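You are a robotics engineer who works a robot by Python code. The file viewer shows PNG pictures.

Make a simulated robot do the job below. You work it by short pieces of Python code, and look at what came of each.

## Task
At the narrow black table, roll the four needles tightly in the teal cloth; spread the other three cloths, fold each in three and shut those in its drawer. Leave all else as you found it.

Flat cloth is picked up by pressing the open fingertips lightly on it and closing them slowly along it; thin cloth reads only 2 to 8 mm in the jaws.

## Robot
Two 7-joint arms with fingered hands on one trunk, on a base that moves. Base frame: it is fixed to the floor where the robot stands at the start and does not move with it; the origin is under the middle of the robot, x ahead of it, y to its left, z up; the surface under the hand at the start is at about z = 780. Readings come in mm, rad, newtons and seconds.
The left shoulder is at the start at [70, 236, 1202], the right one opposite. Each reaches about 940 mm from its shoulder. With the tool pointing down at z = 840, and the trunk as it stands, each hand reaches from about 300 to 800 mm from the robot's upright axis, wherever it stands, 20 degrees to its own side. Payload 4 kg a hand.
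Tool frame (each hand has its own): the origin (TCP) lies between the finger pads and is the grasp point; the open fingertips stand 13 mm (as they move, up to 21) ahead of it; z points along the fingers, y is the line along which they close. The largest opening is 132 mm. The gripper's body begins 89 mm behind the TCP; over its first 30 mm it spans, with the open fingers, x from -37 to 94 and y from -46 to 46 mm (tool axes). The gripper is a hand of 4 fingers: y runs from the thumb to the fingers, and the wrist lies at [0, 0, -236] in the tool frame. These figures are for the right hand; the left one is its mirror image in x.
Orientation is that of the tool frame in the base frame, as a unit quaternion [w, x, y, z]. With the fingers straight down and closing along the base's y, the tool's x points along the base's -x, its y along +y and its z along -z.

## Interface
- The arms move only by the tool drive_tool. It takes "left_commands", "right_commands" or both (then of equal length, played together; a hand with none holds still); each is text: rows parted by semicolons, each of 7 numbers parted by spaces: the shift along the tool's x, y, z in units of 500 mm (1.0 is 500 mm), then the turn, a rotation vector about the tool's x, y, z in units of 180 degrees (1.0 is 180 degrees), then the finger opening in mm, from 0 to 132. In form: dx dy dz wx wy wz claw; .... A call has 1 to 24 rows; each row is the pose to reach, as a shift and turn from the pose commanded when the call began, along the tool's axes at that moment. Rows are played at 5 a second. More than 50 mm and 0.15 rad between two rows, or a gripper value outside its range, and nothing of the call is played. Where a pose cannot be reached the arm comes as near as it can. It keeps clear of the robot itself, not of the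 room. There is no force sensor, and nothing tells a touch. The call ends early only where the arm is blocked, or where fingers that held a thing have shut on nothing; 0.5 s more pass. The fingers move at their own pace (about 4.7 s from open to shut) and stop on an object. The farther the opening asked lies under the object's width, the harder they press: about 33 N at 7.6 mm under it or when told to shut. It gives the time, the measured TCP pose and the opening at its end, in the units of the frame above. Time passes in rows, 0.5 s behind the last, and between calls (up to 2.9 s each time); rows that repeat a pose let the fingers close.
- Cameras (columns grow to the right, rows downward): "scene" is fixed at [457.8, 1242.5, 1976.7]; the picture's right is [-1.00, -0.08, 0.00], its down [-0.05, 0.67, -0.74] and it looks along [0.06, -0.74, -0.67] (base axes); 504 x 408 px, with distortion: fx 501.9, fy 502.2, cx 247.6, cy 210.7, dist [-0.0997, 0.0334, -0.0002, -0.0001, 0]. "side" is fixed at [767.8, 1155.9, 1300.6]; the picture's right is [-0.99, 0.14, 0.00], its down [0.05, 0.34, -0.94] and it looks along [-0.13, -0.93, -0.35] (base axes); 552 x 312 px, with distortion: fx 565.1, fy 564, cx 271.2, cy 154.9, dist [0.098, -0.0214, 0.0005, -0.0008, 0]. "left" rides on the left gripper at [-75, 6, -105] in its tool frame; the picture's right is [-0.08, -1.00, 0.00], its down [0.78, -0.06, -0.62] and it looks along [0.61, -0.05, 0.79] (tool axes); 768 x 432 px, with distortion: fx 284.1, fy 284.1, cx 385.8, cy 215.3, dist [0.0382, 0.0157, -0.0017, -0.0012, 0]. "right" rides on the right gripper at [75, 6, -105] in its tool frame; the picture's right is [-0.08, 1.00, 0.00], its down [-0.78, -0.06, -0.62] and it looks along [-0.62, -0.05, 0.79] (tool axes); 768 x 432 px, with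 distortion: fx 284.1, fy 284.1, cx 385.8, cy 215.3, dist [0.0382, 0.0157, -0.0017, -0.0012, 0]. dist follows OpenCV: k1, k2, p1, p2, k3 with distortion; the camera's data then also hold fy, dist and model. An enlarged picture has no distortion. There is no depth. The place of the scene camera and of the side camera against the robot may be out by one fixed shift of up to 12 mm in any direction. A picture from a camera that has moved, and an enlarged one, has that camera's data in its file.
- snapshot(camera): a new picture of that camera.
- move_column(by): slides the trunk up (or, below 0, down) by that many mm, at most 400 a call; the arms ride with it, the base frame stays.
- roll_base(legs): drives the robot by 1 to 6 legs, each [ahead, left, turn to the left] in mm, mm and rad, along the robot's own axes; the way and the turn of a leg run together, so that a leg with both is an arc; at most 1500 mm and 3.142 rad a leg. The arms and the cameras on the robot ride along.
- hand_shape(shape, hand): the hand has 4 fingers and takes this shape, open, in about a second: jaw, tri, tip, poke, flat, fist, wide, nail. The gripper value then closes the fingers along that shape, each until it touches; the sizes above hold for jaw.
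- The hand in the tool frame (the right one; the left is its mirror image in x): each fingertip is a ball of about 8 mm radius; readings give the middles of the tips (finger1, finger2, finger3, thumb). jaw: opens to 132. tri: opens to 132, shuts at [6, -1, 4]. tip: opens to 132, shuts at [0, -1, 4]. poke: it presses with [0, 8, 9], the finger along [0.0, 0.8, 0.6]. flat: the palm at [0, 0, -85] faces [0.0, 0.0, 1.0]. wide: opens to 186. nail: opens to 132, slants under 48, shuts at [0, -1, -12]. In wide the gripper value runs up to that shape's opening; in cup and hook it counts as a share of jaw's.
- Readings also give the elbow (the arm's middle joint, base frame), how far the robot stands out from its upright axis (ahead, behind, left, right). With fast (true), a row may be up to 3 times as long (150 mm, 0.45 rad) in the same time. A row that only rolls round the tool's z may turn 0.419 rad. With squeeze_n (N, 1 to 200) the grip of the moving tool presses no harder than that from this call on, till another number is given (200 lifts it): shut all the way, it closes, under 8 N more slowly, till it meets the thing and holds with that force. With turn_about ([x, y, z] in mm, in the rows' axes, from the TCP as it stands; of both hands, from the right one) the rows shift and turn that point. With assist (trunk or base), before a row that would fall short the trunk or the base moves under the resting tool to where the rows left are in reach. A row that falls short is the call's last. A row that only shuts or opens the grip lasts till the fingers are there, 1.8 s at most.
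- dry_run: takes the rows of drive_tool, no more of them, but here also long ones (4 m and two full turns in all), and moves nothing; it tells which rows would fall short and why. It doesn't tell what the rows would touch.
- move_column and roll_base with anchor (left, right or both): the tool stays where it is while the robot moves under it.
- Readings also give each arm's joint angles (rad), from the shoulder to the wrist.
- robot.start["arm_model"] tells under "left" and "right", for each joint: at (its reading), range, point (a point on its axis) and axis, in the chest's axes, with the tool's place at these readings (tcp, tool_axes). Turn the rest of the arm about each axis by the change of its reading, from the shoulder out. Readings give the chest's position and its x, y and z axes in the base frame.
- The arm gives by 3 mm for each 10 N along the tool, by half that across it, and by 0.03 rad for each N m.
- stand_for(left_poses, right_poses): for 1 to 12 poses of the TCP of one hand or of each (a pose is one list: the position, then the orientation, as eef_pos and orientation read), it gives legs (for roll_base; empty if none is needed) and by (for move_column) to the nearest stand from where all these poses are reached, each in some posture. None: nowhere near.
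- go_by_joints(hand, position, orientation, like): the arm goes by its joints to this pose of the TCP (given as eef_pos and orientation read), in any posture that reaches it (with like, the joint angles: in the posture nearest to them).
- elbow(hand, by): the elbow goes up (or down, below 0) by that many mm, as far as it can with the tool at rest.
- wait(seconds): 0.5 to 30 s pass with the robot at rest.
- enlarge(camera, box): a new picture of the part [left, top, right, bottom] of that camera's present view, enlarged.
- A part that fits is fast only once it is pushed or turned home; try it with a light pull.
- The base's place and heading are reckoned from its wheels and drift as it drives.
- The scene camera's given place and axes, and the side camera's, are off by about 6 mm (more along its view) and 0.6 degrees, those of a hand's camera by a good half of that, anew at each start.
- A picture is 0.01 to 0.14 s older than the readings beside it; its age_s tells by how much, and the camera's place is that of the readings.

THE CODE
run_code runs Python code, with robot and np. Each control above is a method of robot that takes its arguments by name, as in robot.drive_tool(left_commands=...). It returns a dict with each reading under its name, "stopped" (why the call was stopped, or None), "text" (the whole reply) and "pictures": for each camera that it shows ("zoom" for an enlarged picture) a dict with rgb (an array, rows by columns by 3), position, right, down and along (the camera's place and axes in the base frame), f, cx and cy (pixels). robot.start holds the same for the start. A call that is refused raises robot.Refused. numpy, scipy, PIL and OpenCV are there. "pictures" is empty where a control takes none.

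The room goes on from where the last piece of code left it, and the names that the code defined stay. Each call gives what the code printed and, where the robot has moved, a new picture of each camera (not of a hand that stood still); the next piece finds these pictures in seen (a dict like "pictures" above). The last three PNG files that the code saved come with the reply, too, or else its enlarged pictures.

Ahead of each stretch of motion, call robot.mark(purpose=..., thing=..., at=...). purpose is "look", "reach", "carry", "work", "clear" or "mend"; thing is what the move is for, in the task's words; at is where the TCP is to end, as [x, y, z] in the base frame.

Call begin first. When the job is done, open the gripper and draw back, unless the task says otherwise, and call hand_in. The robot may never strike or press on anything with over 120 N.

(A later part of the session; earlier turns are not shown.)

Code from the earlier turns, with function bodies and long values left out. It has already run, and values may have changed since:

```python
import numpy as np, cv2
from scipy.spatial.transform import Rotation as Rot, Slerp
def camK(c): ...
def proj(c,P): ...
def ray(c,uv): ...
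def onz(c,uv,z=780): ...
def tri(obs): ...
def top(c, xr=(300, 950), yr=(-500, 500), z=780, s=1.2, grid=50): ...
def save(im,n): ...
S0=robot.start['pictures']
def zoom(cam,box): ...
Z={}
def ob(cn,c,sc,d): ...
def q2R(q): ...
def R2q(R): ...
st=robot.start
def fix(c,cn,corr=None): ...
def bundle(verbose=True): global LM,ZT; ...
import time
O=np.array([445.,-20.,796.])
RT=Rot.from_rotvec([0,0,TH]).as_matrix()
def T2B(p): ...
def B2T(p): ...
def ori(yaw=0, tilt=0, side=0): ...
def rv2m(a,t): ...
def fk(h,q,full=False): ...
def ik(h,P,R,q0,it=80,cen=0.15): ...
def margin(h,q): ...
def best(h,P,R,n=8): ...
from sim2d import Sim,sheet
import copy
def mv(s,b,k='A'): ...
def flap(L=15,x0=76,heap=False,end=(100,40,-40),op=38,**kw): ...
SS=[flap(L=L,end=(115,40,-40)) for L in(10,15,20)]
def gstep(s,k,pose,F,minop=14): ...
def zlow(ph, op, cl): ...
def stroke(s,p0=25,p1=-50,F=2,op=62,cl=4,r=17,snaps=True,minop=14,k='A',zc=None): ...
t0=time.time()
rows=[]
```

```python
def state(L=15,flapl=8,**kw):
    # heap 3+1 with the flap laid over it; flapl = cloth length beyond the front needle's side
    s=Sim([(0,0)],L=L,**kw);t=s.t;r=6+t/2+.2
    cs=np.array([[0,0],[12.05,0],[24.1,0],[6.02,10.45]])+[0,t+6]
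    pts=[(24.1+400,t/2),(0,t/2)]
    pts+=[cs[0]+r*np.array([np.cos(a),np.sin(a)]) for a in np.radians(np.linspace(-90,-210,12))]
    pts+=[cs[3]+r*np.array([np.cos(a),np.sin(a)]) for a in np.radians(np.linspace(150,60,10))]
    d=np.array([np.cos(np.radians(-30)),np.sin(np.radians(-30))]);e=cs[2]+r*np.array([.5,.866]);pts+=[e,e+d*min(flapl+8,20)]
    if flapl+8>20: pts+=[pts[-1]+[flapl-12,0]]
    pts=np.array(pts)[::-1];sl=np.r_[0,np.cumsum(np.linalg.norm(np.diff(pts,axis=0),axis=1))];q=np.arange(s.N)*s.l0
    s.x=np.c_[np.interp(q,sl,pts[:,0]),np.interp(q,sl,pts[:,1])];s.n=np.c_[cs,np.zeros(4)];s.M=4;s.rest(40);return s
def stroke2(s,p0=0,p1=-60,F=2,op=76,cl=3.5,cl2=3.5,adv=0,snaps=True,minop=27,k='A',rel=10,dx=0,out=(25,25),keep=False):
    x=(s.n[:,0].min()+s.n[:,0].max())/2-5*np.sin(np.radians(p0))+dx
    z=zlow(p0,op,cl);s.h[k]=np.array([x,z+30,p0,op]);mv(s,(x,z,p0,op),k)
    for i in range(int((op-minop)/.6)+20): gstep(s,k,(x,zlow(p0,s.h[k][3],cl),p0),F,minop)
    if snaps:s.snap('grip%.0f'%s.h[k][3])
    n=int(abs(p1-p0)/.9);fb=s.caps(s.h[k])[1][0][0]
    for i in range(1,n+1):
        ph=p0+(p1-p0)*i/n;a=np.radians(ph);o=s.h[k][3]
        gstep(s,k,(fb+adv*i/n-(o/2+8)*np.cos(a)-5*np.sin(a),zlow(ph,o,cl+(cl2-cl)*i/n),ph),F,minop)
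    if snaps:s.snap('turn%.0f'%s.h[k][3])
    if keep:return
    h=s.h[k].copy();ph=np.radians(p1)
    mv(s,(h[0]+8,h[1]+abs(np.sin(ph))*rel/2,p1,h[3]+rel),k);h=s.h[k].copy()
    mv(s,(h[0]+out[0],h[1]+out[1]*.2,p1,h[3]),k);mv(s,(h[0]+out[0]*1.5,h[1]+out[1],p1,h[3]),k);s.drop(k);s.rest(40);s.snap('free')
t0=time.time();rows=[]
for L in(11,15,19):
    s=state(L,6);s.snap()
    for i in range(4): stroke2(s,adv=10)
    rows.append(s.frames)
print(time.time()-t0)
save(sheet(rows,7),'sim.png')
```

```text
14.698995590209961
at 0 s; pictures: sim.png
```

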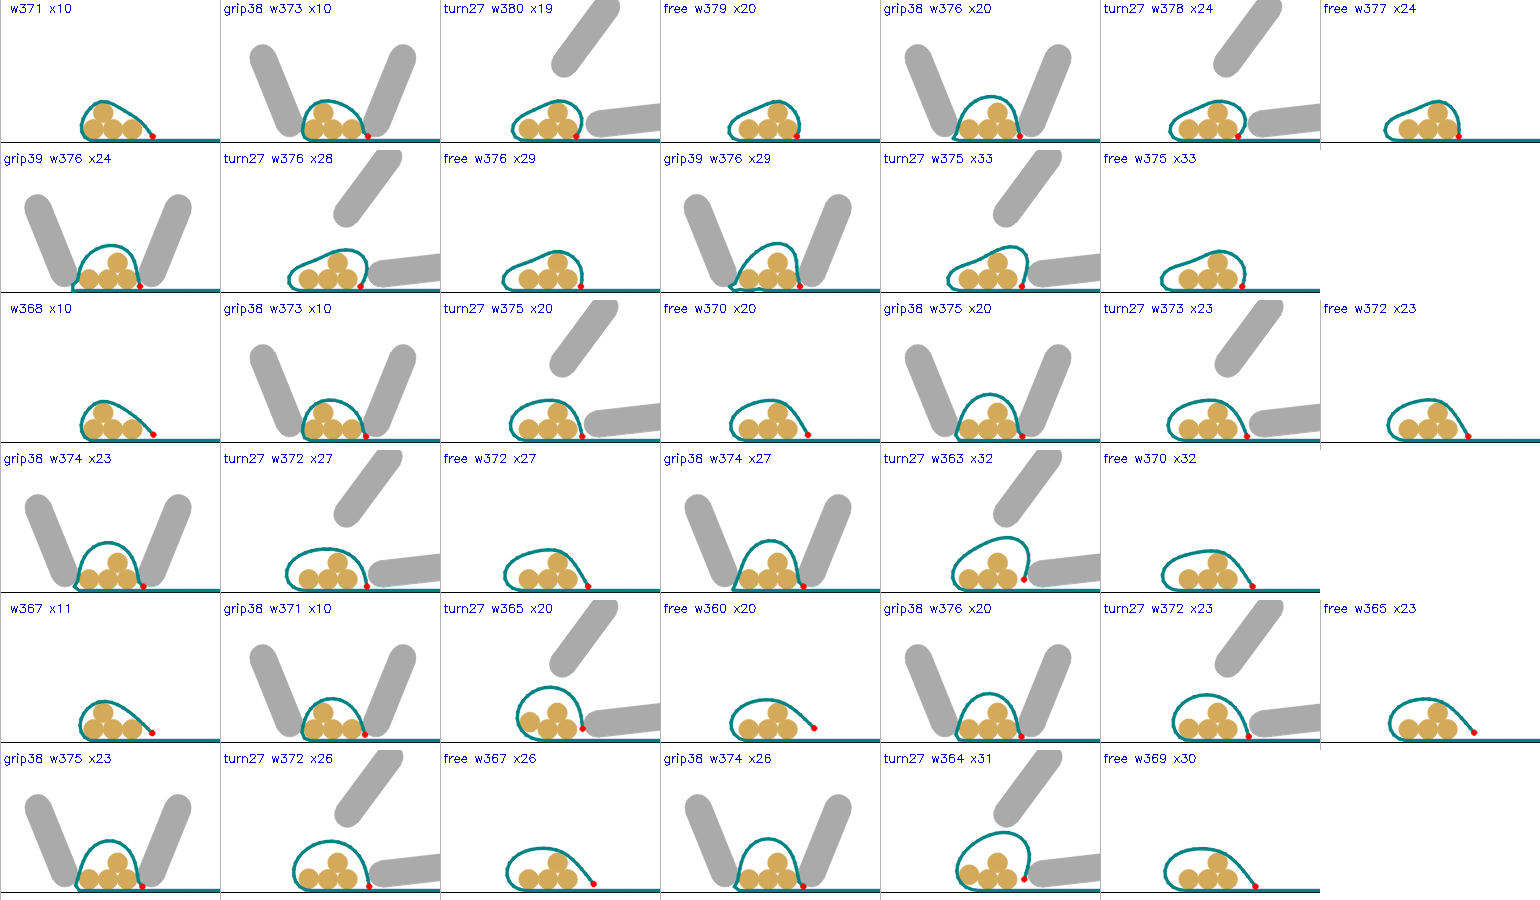

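```python
def tailover(s,op=36,xe=-5,ze=46,pe=35,snaps=True):
    xe0=s.x[-1,0];xm=xe0-(5+8+op/2)
    s.h['A']=np.array([xm,17,0,op]);mv(s,(xm,13+s.t-.5,0,op))
    for o in np.arange(op,1.9,-.5):
        if o>op-2: s.x[:,1]+=1.2*np.exp(-((s.x[:,0]-xm)/12)**2)
        s.step({'A':(xm-(op-o)/2,13+s.t-.5,0,o)})
    xm-=op/2-1;s.snap('pinch');c=s.c()[0];xf=s.n[:,0].max()
    Lr=xm-xf
    mv(s,(xf+Lr*.8,5+Lr*.55,pe*.3,2));mv(s,(xf+Lr*.35,5+Lr*.8,pe*.6,2));s.snap();mv(s,(xf-5,5+Lr*.8,pe*.8,2));mv(s,(c+xe,ze,pe,2));s.snap()
    mv(s,(c+xe,ze,pe,16));mv(s,(c+xe-40,ze+30,pe,20));s.drop('A');s.rest(80);s.snap('free')
def push(s,a0=-25,dist=45,F=1.5,snaps=True,k='A',keep=False):
    # one fingertip, force-led in height
    i=np.argmax(s.n[:,1]);x=s.c()[0]+a0*.3;op=120;ph=25
    off=s.caps((0,0,ph,op))[0][0];z=s.x[:,1].max()+10
    s.h[k]=np.array([x-off[0],z-off[1],ph,op])
    for i in range(200):
        if s.F.get((k,0),0)>F*.7 and i>1:break
        z-=.3;s.step({**s.h,k:(x-off[0],z-off[1],ph,op)})
    if snaps:s.snap('press')
    for i in range(int(dist/.4)):
        x+=.4;z+=np.clip((s.F.get((k,0),0)-F)*.15,-.3,.3);z=max(z,24);s.step({**s.h,k:(x-off[0],z-off[1],ph,op)})
    if snaps:s.snap('push')
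    if keep:return
    mv(s,(x-off[0],z+30-off[1],ph,op),k);s.drop(k);s.rest(40);s.snap('free')
t0=time.time();rows=[];S2=[]
for L in(11,15,19):
    s=state(L,6);s.snap();tailover(s,xe=-25);S2.append(copy.deepcopy(s))
    for i in range(3): push(s)
    rows.append(s.frames)
print(time.time()-t0)
save(sheet(rows,7),'sim.png')
```

```text
11.703860521316528
at 0 s; pictures: sim.png
```

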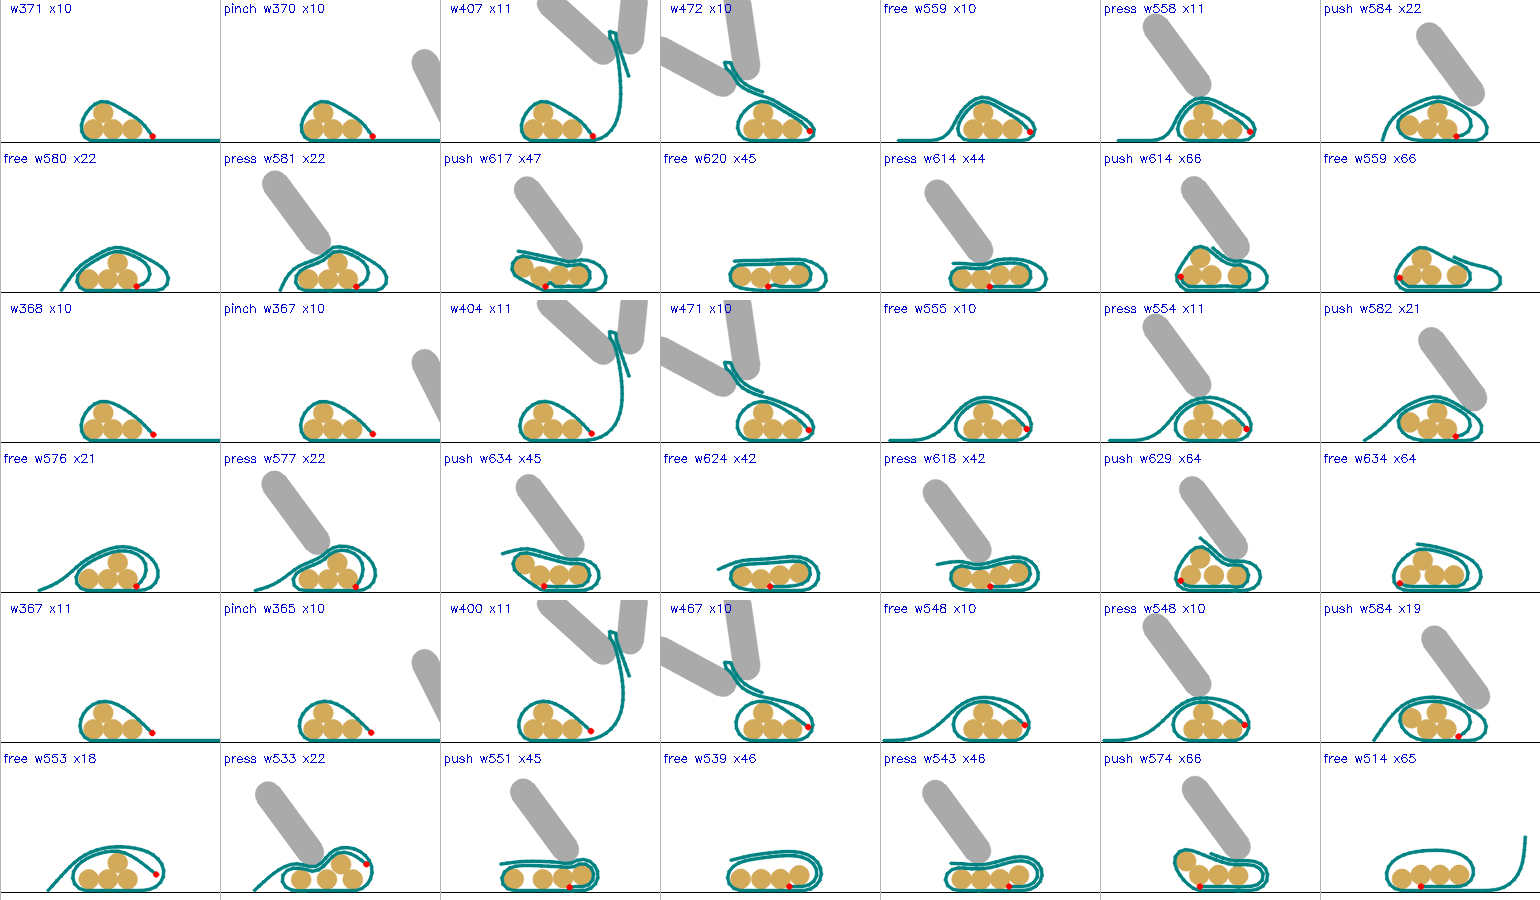

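```python
def trail(s,F=3,op=70,cl=3,lift=35,back=45,rot=30,minop=4,snaps=True):
    k='A';x=(s.n[:,0].min()+s.n[:,0].max())/2;z=zlow(0,op,cl)
    s.h[k]=np.array([x,z+30,0,op]);mv(s,(x,z,0,op))
    for i in range(90): gstep(s,k,(x,z,0),F,minop)
    s.snap('grip%.0f'%s.h[k][3])
    def seg(b):
        a=s.h[k][:3].copy();b=np.array(b,float);n=int(np.abs(b-a).max()/.4)+1
        for i in range(1,n+1):gstep(s,k,a+(b-a)*i/n,F,minop)
    seg((x,z+lift,rot*.5));s.snap('up%.0f'%s.h[k][3]);seg((x-back*.6,z+lift*.5,rot));s.snap()
    seg((x-back,z+10,rot*.5));seg((x-back,z+2,0));s.snap('down');h=s.h[k].copy();mv(s,(h[0],h[1],0,60));mv(s,(h[0],h[1]+40,0,60));s.drop(k);s.rest(60);s.snap('free')
t0=time.time();rows=[]
for s0 in S2:
  for F in(1.5,5):
    s=copy.deepcopy(s0);s.frames=[];s.snap();trail(s,F=F);rows.append(s.frames)
print(time.time()-t0)
save(sheet(rows,6),'sim.png')
```

```text
10.968395709991455
at 0 s; pictures: sim.png
```

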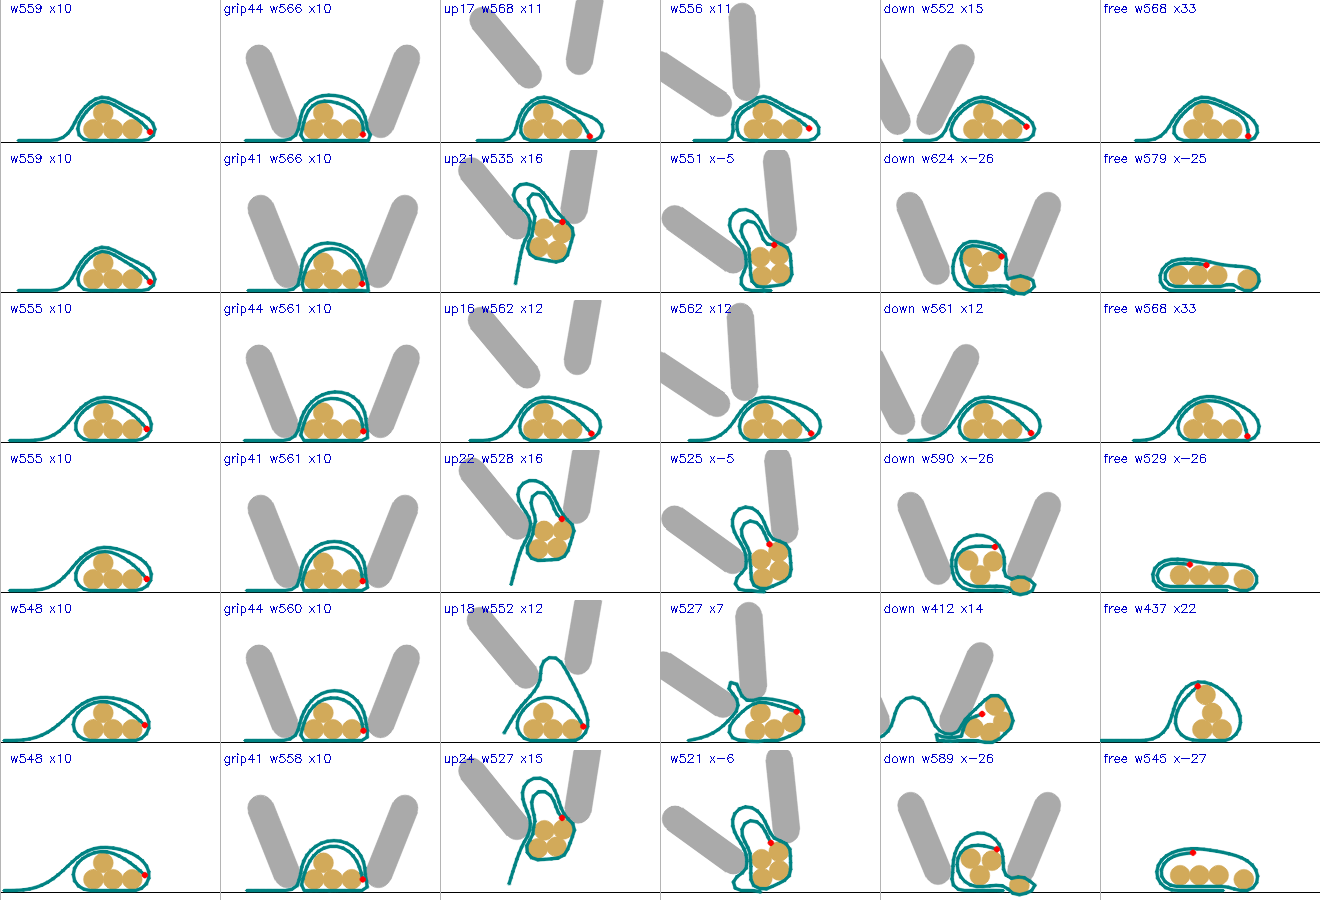

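```python
def tailover2(s,op=36,pull=8,pe=35,aend=150,snaps=True):
    xe0=s.x[-1,0];xm=xe0-(5+8+op/2)
    s.h['A']=np.array([xm,17,0,op]);mv(s,(xm,13+s.t-.5,0,op))
    for o in np.arange(op,1.9,-.5):
        if o>op-2: s.x[:,1]+=1.2*np.exp(-((s.x[:,0]-xm)/12)**2)
        s.step({'A':(xm-(op-o)/2,13+s.t-.5,0,o)})
    xm-=op/2-1;xf=s.n[:,0].max();Lr=xm-xf
    for a in np.linspace(20,aend,14):
        R=Lr*(.92+0*a)+pull*min(1,a/120)-7.5*np.radians(max(a-60,0))*.5
        mv(s,(xf+R*np.cos(np.radians(a)),max(8+R*np.sin(np.radians(a))+5,20),pe*a/aend,2))
        if snaps and abs(a-100)<5:s.snap()
    if snaps:s.snap()
    h=s.h['A'].copy();mv(s,(h[0],h[1]+3,pe,14));mv(s,(h[0]-30,h[1]+30,pe,20));s.drop('A');s.rest(80);s.snap('free')
def trail2(s,F=5,op=74,cl=3,lift=40,back=30,rot=20,minop=4,snaps=True):
    k='A';x=(s.n[:,0].min()+s.n[:,0].max())/2;z=zlow(0,op,cl)
    s.h[k]=np.array([x,z+30,0,op]);mv(s,(x,z,0,op))
    for i in range(90): gstep(s,k,(x,z,0),F,minop)
    def seg(b,stop=False):
        a=s.h[k][:3].copy();b=np.array(b,float);n=int(np.abs(b-a).max()/.4)+1
        for i in range(1,n+1):
            gstep(s,k,a+(b-a)*i/n,F,minop)
            if stop and s.n[:,1].min()<6+2*s.t+.3:break
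    seg((x,z+lift,rot*.5));s.snap('up%.0f'%s.h[k][3]);seg((x-back*.6,z+lift*.7,rot))
    seg((x-back*1.5,z,rot),True);s.snap('down');h=s.h[k].copy();mv(s,(h[0],h[1],h[2],55));mv(s,(h[0],h[1]+40,0,60));s.drop(k);s.rest(60);s.snap('free')
t0=time.time();rows=[]
for L in(11,15,19):
  for pull in(8,22):
    s=state(L,2);s.snap();tailover2(s,pull=pull,aend=155);trail2(s);rows.append(s.frames)
print(time.time()-t0)
save(sheet(rows,7),'sim.png')
```

```text
20.93763279914856
at 0 s; pictures: sim.png
```

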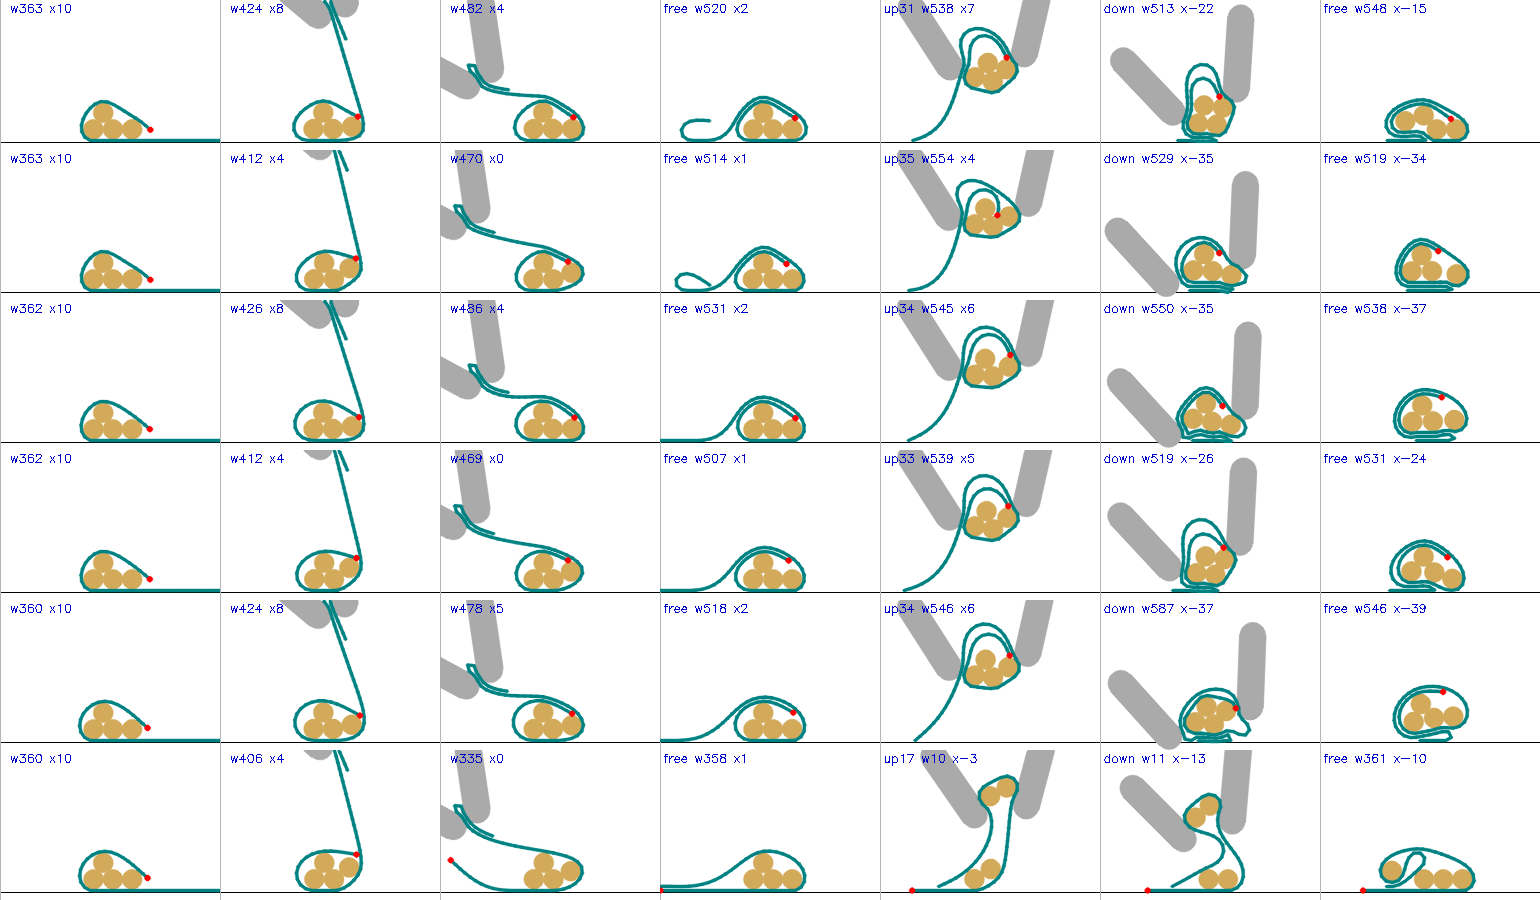

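```python
sc0=fix(S0['scene'],'scene');sd0=fix(S0['side'],'side');l0=fix(S0['left'],'left')
scd=fix(Z['sc_dr'],'scene')
print('grey right leg foot',onz(scd,np.array([(637,600),(673,607)])/2,0))
print('black leg foot',onz(scd,np.array([(395,636),(428,638)])/2,0))
print('grey table corner',tri([(sc0,(353,168)),(sd0,(392,128))]))
print('left table corner',tri([(sc0,(327,334)),(sd0,(489,274))]))
Z['sc_base']=zoom('scene',[280,230,504,408])
save(cv2.resize(Z['sc_base']['rgb'],None,fx=2,fy=2,interpolation=cv2.INTER_CUBIC),'a.png')
save(top(sc0,xr=(-450,700),yr=(-800,700),z=0,s=.7,grid=100),'b.png')
save(top(sc0,xr=(-450,700),yr=(-800,700),z=220,s=.7,grid=100),'c.png')
```

```text
grey right leg foot [[ 227.495 -425.223    0.   ]
 [ 192.033 -419.133    0.   ]]
black leg foot [[ 466.197 -360.361    0.   ]
 [ 433.71  -360.492   -0.   ]]
grey table corner (array([ 177.66 , -402.895,  779.093]), [2.0, 2.0])
left table corner (array([307.613, 407.062, 796.602]), [0.9, 0.9])
at 0 s; pictures: a.png, b.png, c.png
```

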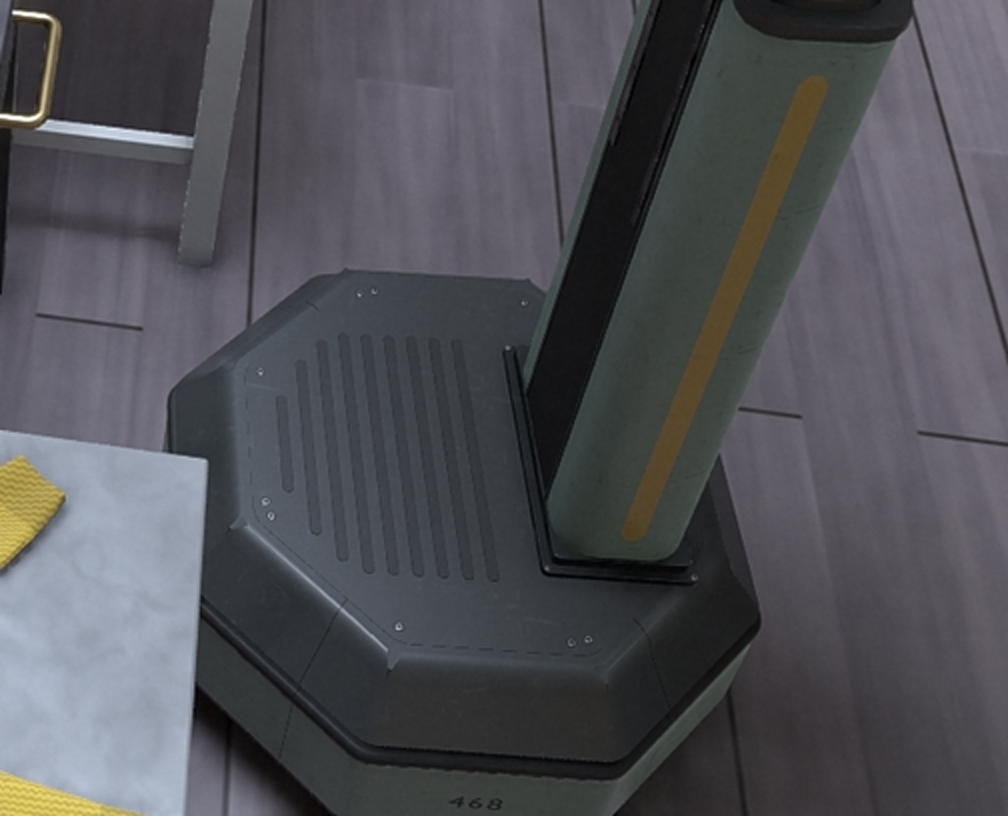

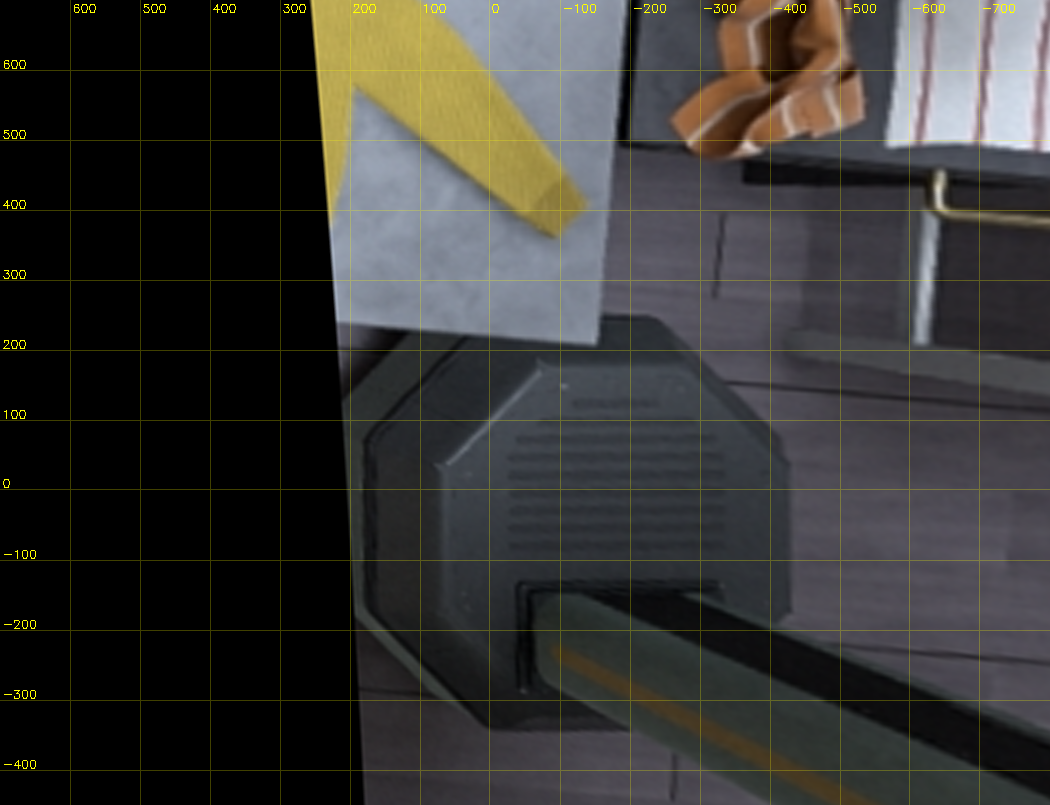

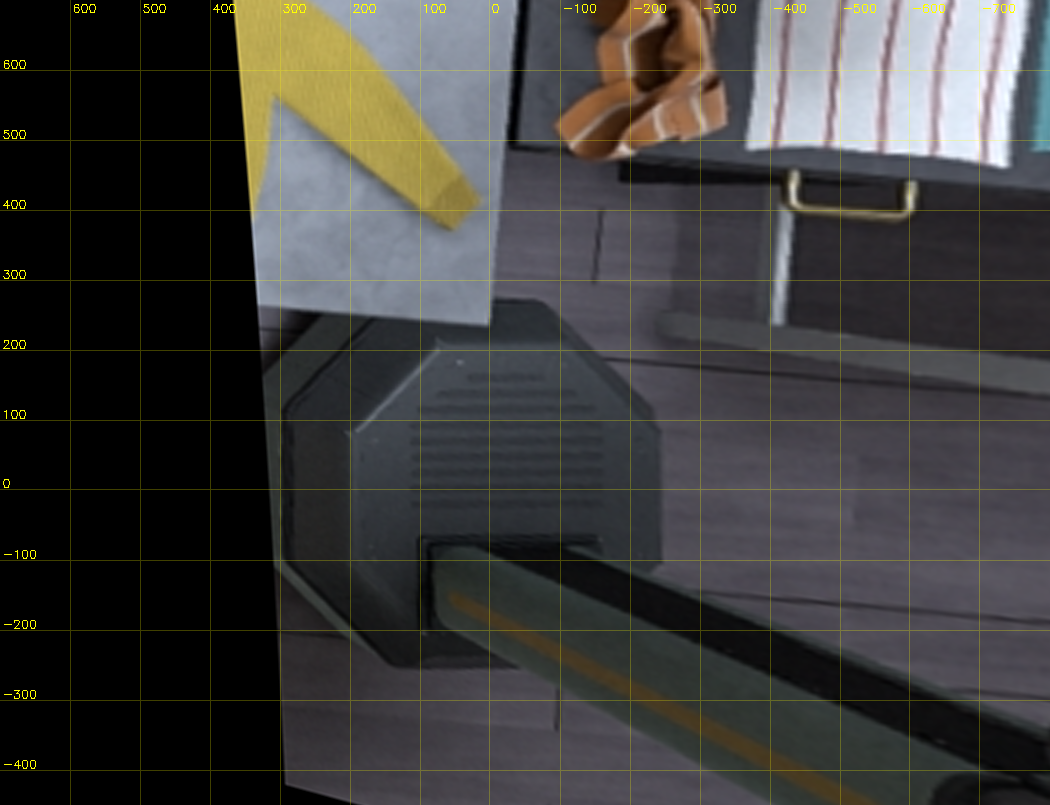

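```python
def chestpose(bx,by,hd,cz):
    R=Rot.from_rotvec([0,0,hd]).as_matrix();return np.array([bx,by,cz])+R@np.array([7.,-3,0]),R
def toChest(ch,pT,RTt): return ch[1].T@(T2B(pT)-ch[0]),ch[1].T@RT@RTt
def chain(h,ch,poses,q0,n=3):
    out=[];q=np.array(q0);prev=None
    for p,R in poses:
        P,RR=toChest(ch,p,R);q,e1,e2=ik(h,P,RR,q,it=60);out.append((q.copy(),e1,e2))
    return out
def keyposes(v): return [((60,v,14),ori(180,0)),((100,v,50),ori(180,-15)),((140,v,40),ori(180,-30)),((220,v,14),ori(180,0)),((150,v,100),ori(180,20)),((50,v,40),ori(180,40)),((110,v,100),ori(180,0))]
for bp in[(90,-100,-18),(60,-110,-10),(110,-90,-25)]:
  for cz in(1200,1300):
    ch=chestpose(bp[0],bp[1],np.radians(bp[2]),cz)
    for h,v in(('left',-162),('right',-302)):
        kp=keyposes(v);o=best(h,*toChest(ch,*kp[0]),n=12)
        seen_=[]
        for m,q in o:
            if any(np.abs(q-a).max()<1 for a in seen_):continue
            seen_.append(q);c=chain(h,ch,kp,q)
            print(bp,cz,h,q.round(2),[round(margin(h,a),2) if e<2 else -round(e) for a,e,_ in c],fk(h,q,True)[2][3].round())
```

```text
(90, -100, -18) 1200 left [ 1.89  0.17 -2.21  2.02 -0.92  0.05  0.42] [np.float64(0.32), np.float64(0.3), np.float64(0.26), np.float64(0.28), np.float64(0.26), np.float64(0.02), np.float64(0.32)] [400. 271.  93.]
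(90, -100, -18) 1200 right [ 1.71  0.42 -2.01  1.97 -1.17 -0.02 -0.28] [np.float64(0.3), np.float64(0.25), np.float64(0.03), np.float64(0.27), np.float64(0.3), np.float64(0.08), np.float64(0.28)] [ 393. -348.   35.]
(90, -100, -18) 1300 left [ 1.42  0.27 -1.98  1.81 -1.16 -0.24  0.18] [np.float64(0.3), np.float64(0.29), np.float64(0.24), np.float64(0.29), np.float64(0.24), -7, np.float64(0.31)] [403. 302. -62.]
(90, -100, -18) 1300 left [ 0.   -0.04 -0.48  1.9  -0.09 -1.92 -2.34] [np.float64(0.08), -45, -60, np.float64(0.17), np.float64(0.12), np.float64(0.21), -37] [  95.  210. -346.]
(90, -100, -18) 1300 right [ 1.41  0.41 -1.95  1.78 -1.17 -0.23 -0.45] [np.float64(0.3), np.float64(0.24), -50, np.float64(0.27), np.float64(0.31), np.float64(0.29), np.float64(0.28)] [ 390. -346.  -62.]
(90, -100, -18) 1300 right [ 0.01 -0.21 -0.11  1.85 -0.6  -1.95 -2.69] [np.float64(0.06), -51, -64, np.float64(0.19), np.float64(0.19), np.float64(0.29), -35] [ 101. -157. -338.]
(90, -100, -18) 1300 right [ 0.25  0.22 -0.8   1.82  0.92 -1.99  2.81] [-3, -58, -72, np.float64(0.23), np.float64(0.16), np.float64(0.27), -44] [ 172. -288. -327.]
(60, -110, -10) 1200 left [ 1.72  0.15 -2.    1.82 -1.14  0.05  0.17] [np.float64(0.32), np.float64(0.29), np.float64(0.13), np.float64(0.26), np.float64(0.28), np.float64(0.06), np.float64(0.32)] [412. 260.  39.]
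(60, -110, -10) 1200 right [ 1.69  0.55 -1.99  1.98 -1.2  -0.04 -0.26] [np.float64(0.26), np.float64(0.23), np.float64(0.06), np.float64(0.26), np.float64(0.27), np.float64(0.08), np.float64(0.26)] [ 376. -391.   27.]
(60, -110, -10) 1300 left [ 1.42  0.15 -1.96  1.63 -1.17 -0.17 -0.  ] [np.float64(0.3), np.float64(0.27), -19, np.float64(0.26), np.float64(0.26), np.float64(0.02), np.float64(0.31)] [408. 259. -62.]
(60, -110, -10) 1300 left [ 0.1  -0.13 -0.49  1.74 -0.19 -1.9  -2.37] [np.float64(0.1), -32, -33, np.float64(0.17), np.float64(0.17), np.float64(0.33), -24] [ 130.  179. -338.]
(60, -110, -10) 1300 right [ 1.38  0.54 -1.9   1.79 -1.19 -0.25 -0.43] [np.float64(0.28), np.float64(0.24), -22, np.float64(0.28), np.float64(0.3), np.float64(0.28), np.float64(0.27)] [ 371. -387.  -68.]
(60, -110, -10) 1300 right [ 0.02 -0.2  -0.01  1.87 -0.56 -1.94 -2.69] [np.float64(0.06), -52, -66, np.float64(0.23), np.float64(0.2), np.float64(0.28), -36] [ 105. -166. -339.]
(110, -90, -25) 1200 left [ 1.73  0.36 -2.02  2.12 -1.16 -0.07  0.49] [np.float64(0.31), np.float64(0.31), np.float64(0.27), np.float64(0.28), np.float64(0.25), -6, np.float64(0.3)] [399. 333.  39.]
(110, -90, -25) 1200 right [ 1.72  0.31 -2.01  1.94 -1.15 -0.   -0.32] [np.float64(0.31), np.float64(0.26), -25, np.float64(0.27), np.float64(0.32), np.float64(0.11), np.float64(0.3)] [ 404. -312.   39.]
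(110, -90, -25) 1300 left [ 1.41  0.37 -1.99  1.93 -1.17 -0.3   0.31] [np.float64(0.3), np.float64(0.3), np.float64(0.27), np.float64(0.3), np.float64(0.23), -18, np.float64(0.3)] [394. 335. -65.]
(110, -90, -25) 1300 left [-0.1  -0.03 -0.38  2.   -0.2  -1.93 -2.22] [np.float64(0.08), -51, -74, np.float64(0.13), np.float64(0.09), np.float64(0.12), -44] [  61.  213. -348.]
(110, -90, -25) 1300 right [ 1.4   0.31 -1.94  1.75 -1.18 -0.23 -0.5 ] [np.float64(0.29), np.float64(0.23), -93, np.float64(0.26), np.float64(0.32), np.float64(0.3), np.float64(0.29)] [ 399. -312.  -66.]
(110, -90, -25) 1300 right [ 0.02 -0.23 -0.18  1.81 -0.65 -1.95 -2.69] [np.float64(0.06), -48, -58, np.float64(0.15), np.float64(0.16), np.float64(0.31), -33] [ 103. -149. -335.]
(110, -90, -25) 1300 right [ 0.29  0.18 -0.9   1.78  0.95 -1.99  2.75] [np.float64(0.02), -55, -67, np.float64(0.14), np.float64(0.17), np.float64(0.26), -42] [ 185. -272. -325.]
at 0 s; pictures: none, as the robot has not moved
```

```python
t0=time.time();rows=[]
for L in(12,16):
  for ex,pull in((12,10),(22,10),(22,30),(35,30)):
    s=state(L,ex);s.snap();tailover2(s,pull=pull,aend=155);trail2(s,lift=70,back=45);rows.append(s.frames)
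print(time.time()-t0)
save(sheet(rows,7),'sim.png')
```

```text
27.904088497161865
at 0 s; pictures: sim.png
```

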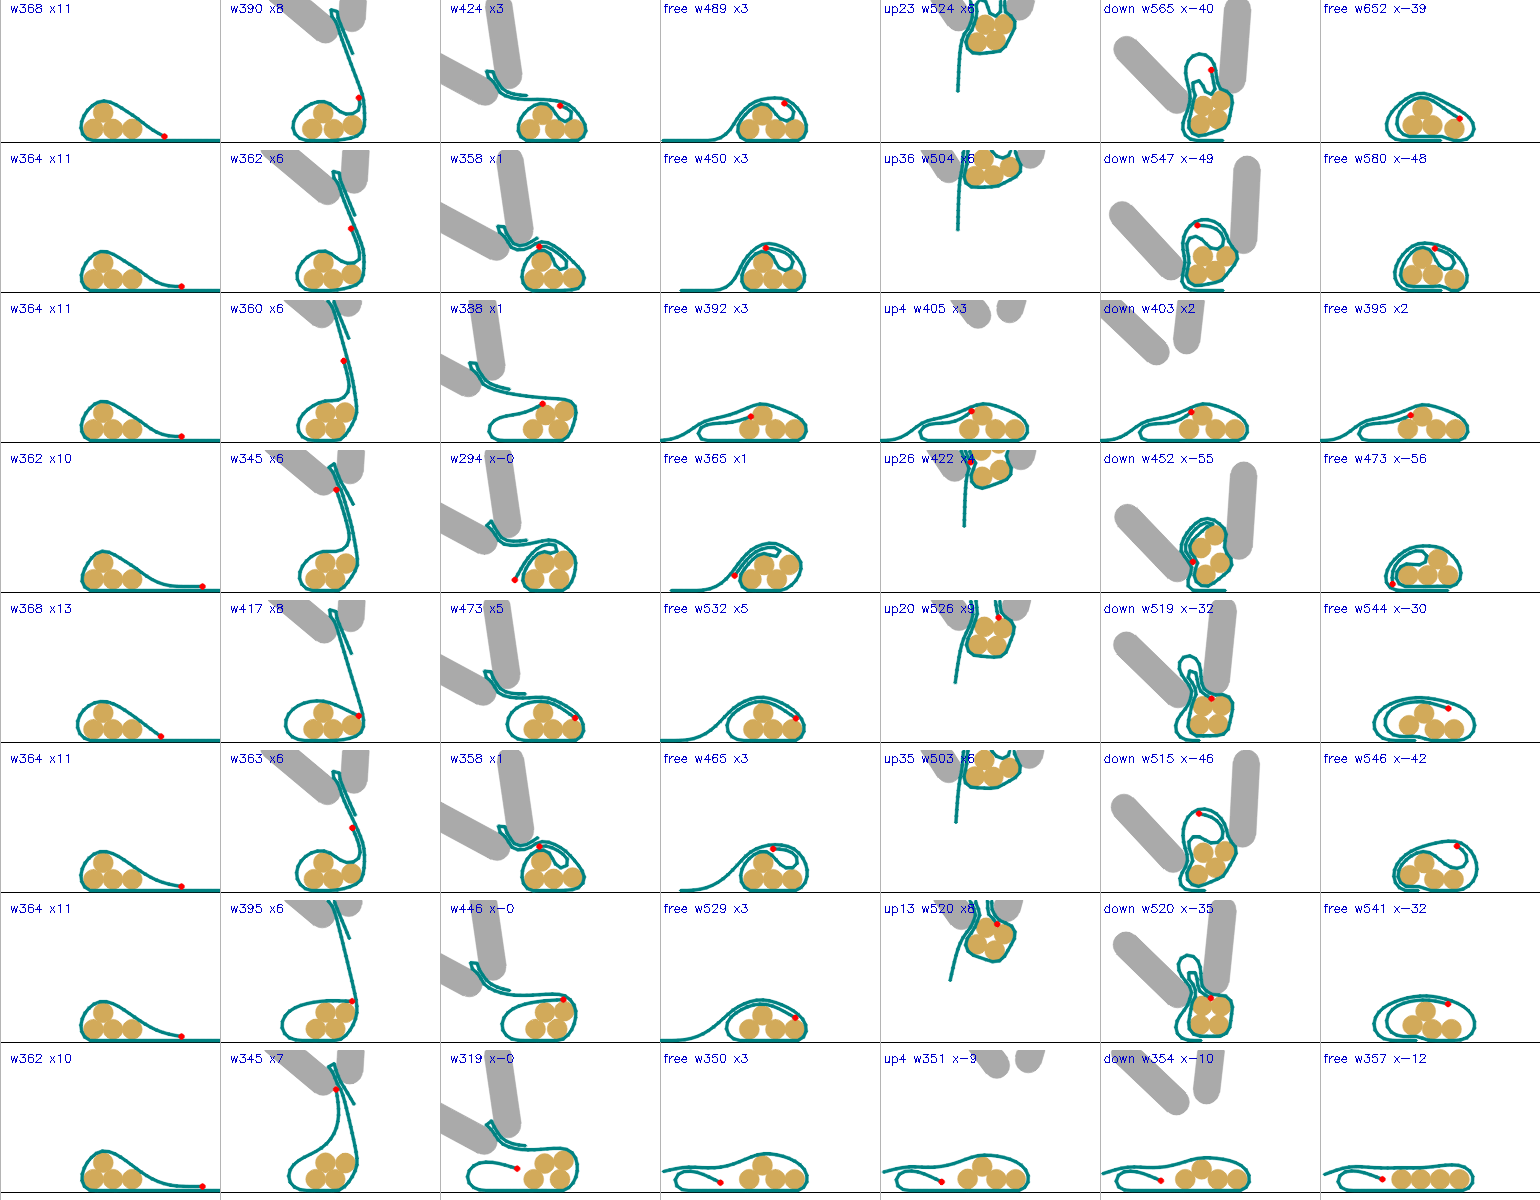

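```python
LAST=dict(robot.start); CMD={}; GRIP={'left':132.,'right':132.}; LOG=[]
def meas(h): return B2T(LAST[h+'_eef_pos']),RT.T@q2R(LAST[h+'_orientation'])
def sync(*hs):
    for h in hs or('left','right'): CMD[h]=meas(h)
sync()
def angs(R):
    zt=R[:,2];return dict(tilt=round(float(np.degrees(np.arctan2(zt[0],-zt[2]))),1),side=round(float(np.degrees(np.arctan2(zt[1],-zt[2]))),1),yaw=round(float(np.degrees(np.arctan2(R[1,1],R[0,1]))),1))
def rep(r,hs=('left','right')):
    LAST.update({k:v for k,v in r.items() if k not in('pictures',)})
    if r.get('stopped'): print('STOPPED',r['stopped'])
    for h in hs:
        p,R=meas(h);print(h,'t=%.1f'%r['time_s'],p.round(1),angs(R),'open',LAST[h+'_opening'],'err',(p-CMD[h][0]).round(1),'q',np.round(LAST[h+'_joint angles'],2))
    return r
def ease(n):
    s=np.arange(1,n+1)/n; return .5*s+.5*(3*s*s-2*s**3)
def seg(h,wps,smooth=True):
    # wps: list of (p,R,grip,nrows) in table frame; None keeps the value; linear per piece
    p0,R0=CMD[h];g0=GRIP[h];out=[]
    for p,R,g,n in wps:
        p=p0 if p is None else np.array(p,float);R=R0 if R is None else R;g=g0 if g is None else g
        rv=Rot.from_matrix(R0.T@R).as_rotvec()
        for s in np.arange(1,n+1)/n: out.append((p0+(p-p0)*s,R0@Rot.from_rotvec(rv*s).as_matrix(),g))
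        p0,R0,g0=p,R,g
    return out
def curve(h,pts,R,g,n,R0=None,p0=None,rs=(0,1)):
    # smooth spline through pts, eased; turn spread over the part rs of the way
    from scipy.interpolate import PchipInterpolator as PC
    P=np.array([CMD[h][0] if p0 is None else p0]+list(pts),float);R0=CMD[h][1] if R0 is None else R0;R=R0 if R is None else R
    d=np.r_[0,np.cumsum(np.linalg.norm(np.diff(P,axis=0),axis=1)+1e-3)];f=PC(d/d[-1],P)
    rv=Rot.from_matrix(R0.T@R).as_rotvec();g=GRIP[h] if g is None else g
    return [(f(s),R0@Rot.from_rotvec(rv*np.clip(((i+1)/n-rs[0])/(rs[1]-rs[0]),0,1)).as_matrix(),g) for i,s in enumerate(ease(n))]
def rowtxt(h,rows):
    p0,R0=CMD[h];t=[]
    for p,R,g in rows:
        d=R0.T@(np.array(p)-p0)/500;w=Rot.from_matrix(R0.T@R).as_rotvec()/np.pi
        t.append(' '.join('%.5f'%a for a in np.r_[d,w])+' %.1f'%g)
    return '; '.join(t)
def chk(h,rows):
    p0,R0=CMD[h];m=[0,0]
    for p,R,g in rows:
        m=[max(m[0],np.linalg.norm(p-p0)),max(m[1],Rot.from_matrix(R0.T@R).magnitude())];p0,R0=p,R
    return np.round(m,3)
def play(left=None,right=None,free=False,dry=False,**kw):
    rows={h:list(r) for h,r in(('left',left),('right',right)) if r}
    n=max(len(r) for r in rows.values())
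    for h in rows: rows[h]+=[rows[h][-1]]*(n-len(rows[h]))
    a={h+'_commands':rowtxt(h,r) for h,r in rows.items()}
    if dry:
        print({h:chk(h,r) for h,r in rows.items()},n);r=robot.dry_run(**a);print(r['text'][:900]);return r
    r=robot.drive_tool(**a,**kw)
    for h in rows: CMD[h]=(np.array(rows[h][-1][0],float),rows[h][-1][1]);GRIP[h]=rows[h][-1][2]
    rep(r,list(rows))
    if free or r.get('stopped'): sync(*rows)
    return r
def mark(p,t,at): robot.mark(purpose=p,thing=t,at=[float(a) for a in T2B(at)])
def snap(cn): return fix(robot.snapshot(camera=cn)['pictures'][cn],cn)
def zm(cn,box): return fix(zoom(cn,box),cn)
def onT(c,uv,z=0): return B2T(onz(c,uv,z+O[2]))
def prT(c,P): return proj(c,T2B(np.atleast_2d(P)))
def triT(obs):
    X,e=tri(obs);return B2T(X).round(1),e
def topT(c,ur=(-30,460),vr=(-420,420),z=0,s=1.4,grid=50):
    d=dict(c);d['position']=B2T(c['position'])
    for k in('right','down','along'): d[k]=np.array(c[k])@RT
    return top(d,ur,vr,z,s,grid)
def big(c,f=2): return cv2.resize(np.ascontiguousarray(c['rgb']),None,fx=f,fy=f,interpolation=cv2.INTER_CUBIC)
ch=chestpose(90,-100,np.radians(-18),1200)
qa=np.array(st['right_joint angles']);qb,e1,e2=ik('right',*toChest(ch,(60,-390,170),ori(180,0)),[1.71,.42,-2.01,1.97,-1.17,0,-.28]);print(qb,e1)
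for s in np.linspace(0,1,9):
    p,R,pts,_=fk('right',qa+(qb-qa)*s,True);print(round(s,2),(ch[0]+ch[1]@p).round(),R[:,2].round(2),(ch[0]+ch[1]@pts[3]).round())
```

```text
[ 2.137  0.656 -2.04   2.086 -1.261  0.335 -0.423] 0.011688950691427344
0.0 [ 432. -675. 1051.] [-0.   -0.01 -1.  ] [ 147. -612. 1421.]
0.12 [ 358. -728. 1045.] [ 0.09  0.1  -0.99] [  50. -638. 1391.]
0.25 [ 326. -720.  997.] [ 0.15  0.26 -0.95] [  -9. -659. 1325.]
0.38 [ 346. -664.  946.] [ 0.16  0.44 -0.88] [ -18. -677. 1249.]
0.5 [ 395. -577.  921.] [ 0.1   0.58 -0.81] [  22. -690. 1189.]
0.62 [ 441. -484.  922.] [-0.01  0.62 -0.78] [  94. -695. 1166.]
0.75 [ 464. -410.  935.] [-0.11  0.53 -0.84] [ 175. -685. 1190.]
0.88 [ 469. -382.  946.] [-0.11  0.31 -0.94] [ 239. -656. 1256.]
1.0 [ 472. -414.  966.] [ 0.  0. -1.] [ 269. -606. 1347.]
at 0 s; pictures: none, as the robot has not moved
```

```python
O0=O.copy();RT0=RT.copy();_fix=fix
def fixw(c,cn,corr=None):
    d=_fix(c,cn,corr)
    if cn in('scene','side'):
        M=RT@RT0.T;d['position']=O+M@(d['position']-O0)
        for k in('right','down','along'):d[k]=M@d[k]
    return d
def snap(cn): return fixw(robot.snapshot(camera=cn)['pictures'][cn],cn)
def zm(cn,box): return fixw(zoom(cn,box),cn)
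mark('reach','needles',(200,-232,250))
r=robot.roll_base(legs=[[106,-87,-0.314]]);rep(r);sync();print(r['robot x, y, heading'],r['chest position'])
```

```text
left t=2.0 [ 197.5 -222.   247.6] {'tilt': -0.7, 'side': 0.4, 'yaw': 76.8} open 131.8 err [  89.4 -270.3   -0.1] q [ 2.17  0.11 -2.01  1.43 -1.31  0.64 -1.86]
right t=2.0 [  38.7 -657.   251.3] {'tilt': -0.5, 'side': -0.1, 'yaw': 76.8} open 132.0 err [ -55.1 -242.2   -0.6] q [-0.46  2.38  0.31  1.72 -1.16  0.65  0.6 ]
[88.6, -101.6, -0.318] [92.1, -104.4, 1201.6]
at 2 s; pictures: scene, right, left, side
```

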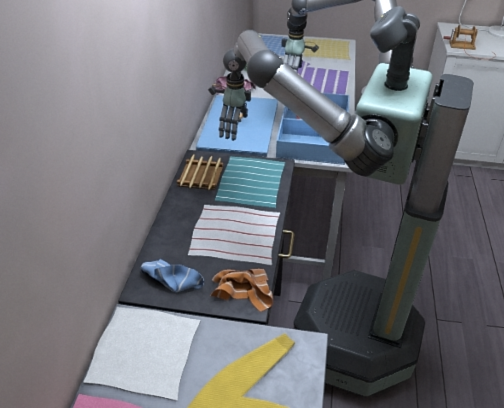

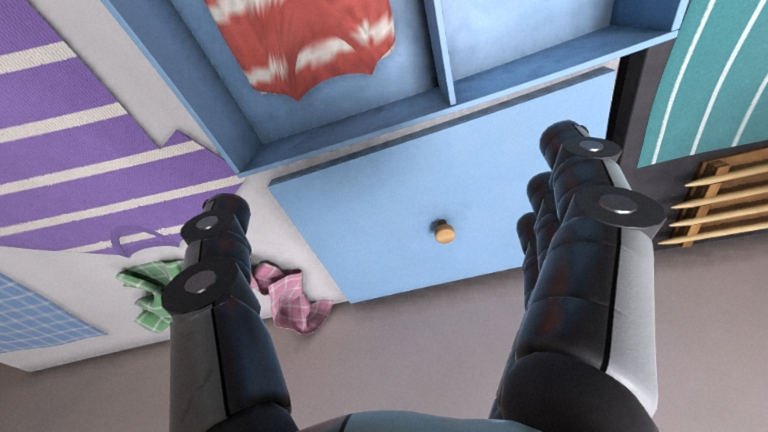

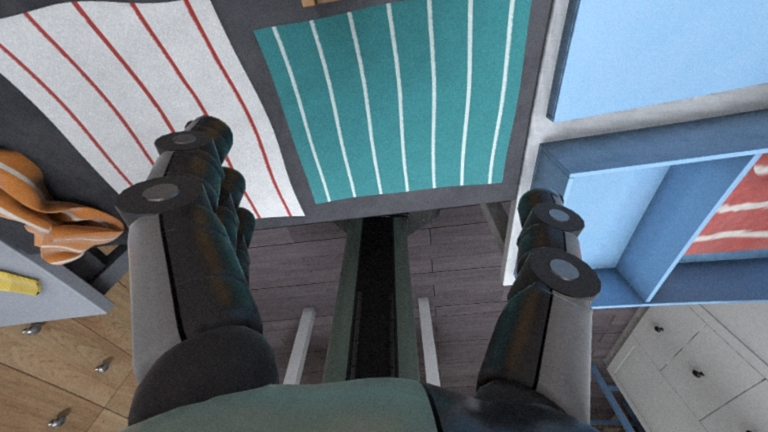

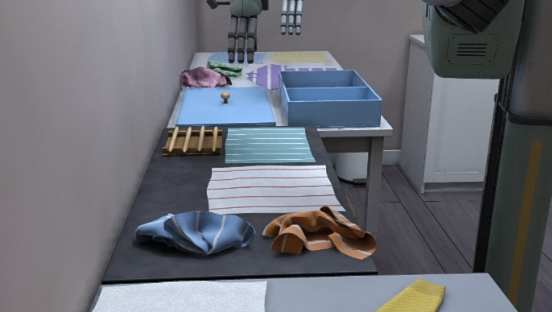

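```python
l1=fixw(seen['left'],'left')
def refine(c,uv,w=4):
    g=cv2.cvtColor(np.ascontiguousarray(c['rgb']),cv2.COLOR_RGB2GRAY)
    return cv2.cornerSubPix(g,np.array(uv,np.float32).reshape(-1,1,2),(w,w),(-1,-1),(3,40,.01)).reshape(-1,2)
LMT={k:(v-O0)@RT0 for k,v in LM.items()}
ks=['T_fl','T_nl','T_nr','W_nr'];uv=refine(l1,[(253,30),(314,204),(504,181),(305,215)]);print(uv)
for k,p in zip(ks,onT(l1,uv,2)):print(k,p.round(1),(p-LMT[k]).round(1))
R15=ori(180,15)
rows=curve('left',[(240,-228,150),(268,-231,85)],R15,22,18)
play(left=rows,dry=True)
```

```text
[[252.399  30.362]
 [315.21  203.468]
 [501.24  182.224]
 [304.641 215.42 ]]
T_fl [255.7 -94.7   2. ] [-4.8  2.2  0.3]
T_nl [ 35.9 -90.1   2. ] [-2.7  1.9 -0.6]
T_nr [  32.3 -366.7    2. ] [-3.4  3.5 -0.3]
W_nr [ 15.8 -66.6   2. ] [-2.8  3.   0.2]
{'left': array([12.293,  0.101])} 18
every row is in reach
left fingertips at the last pose, as now bent (base frame): [[624.0, -243.0, 858.0], [622.0, -266.0, 858.0], [620.0, -289.0, 858.0], [766.0, -278.0, 898.0]]
at 2 s; pictures: scene, side
```

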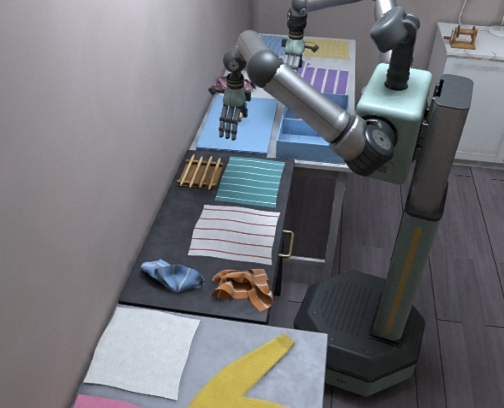

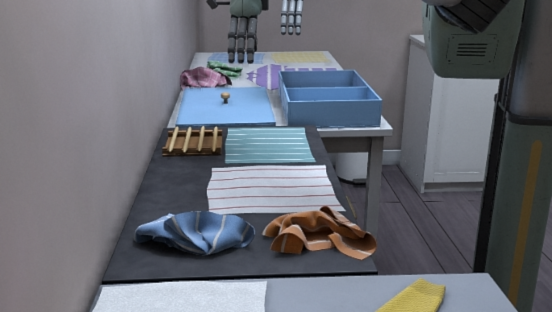

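```python
O=O+RT@np.array([-3.4,2.6,0]);sync()
def tcp_for(N,R,d=2): return np.array(N,float)-(5+d)*R[:,2]
N1=np.array([289.1,-231,21.4]);g=tcp_for(N1,R15)
mark('reach','needle',g)
play(left=curve('left',[(245,-229,150),g-45*R15[:,2]],R15,22,20),free=True)
print(LAST['left_fingertips'])
```

```text
left t=6.6 [ 275.3 -230.7   71.7] {'tilt': 15.0, 'side': -0.1, 'yaw': 179.9} open 22.4 err [-0.4  0.3  0.1] q [ 1.75  0.13 -1.95  1.37 -1.23 -0.02 -0.09]
[[-22.9, 17.8, 5.1], [-0.2, 18.0, 4.8], [23.0, 18.4, 4.9], [-0.2, -19.3, 3.3]]
at 7 s; pictures: scene, left, side
```

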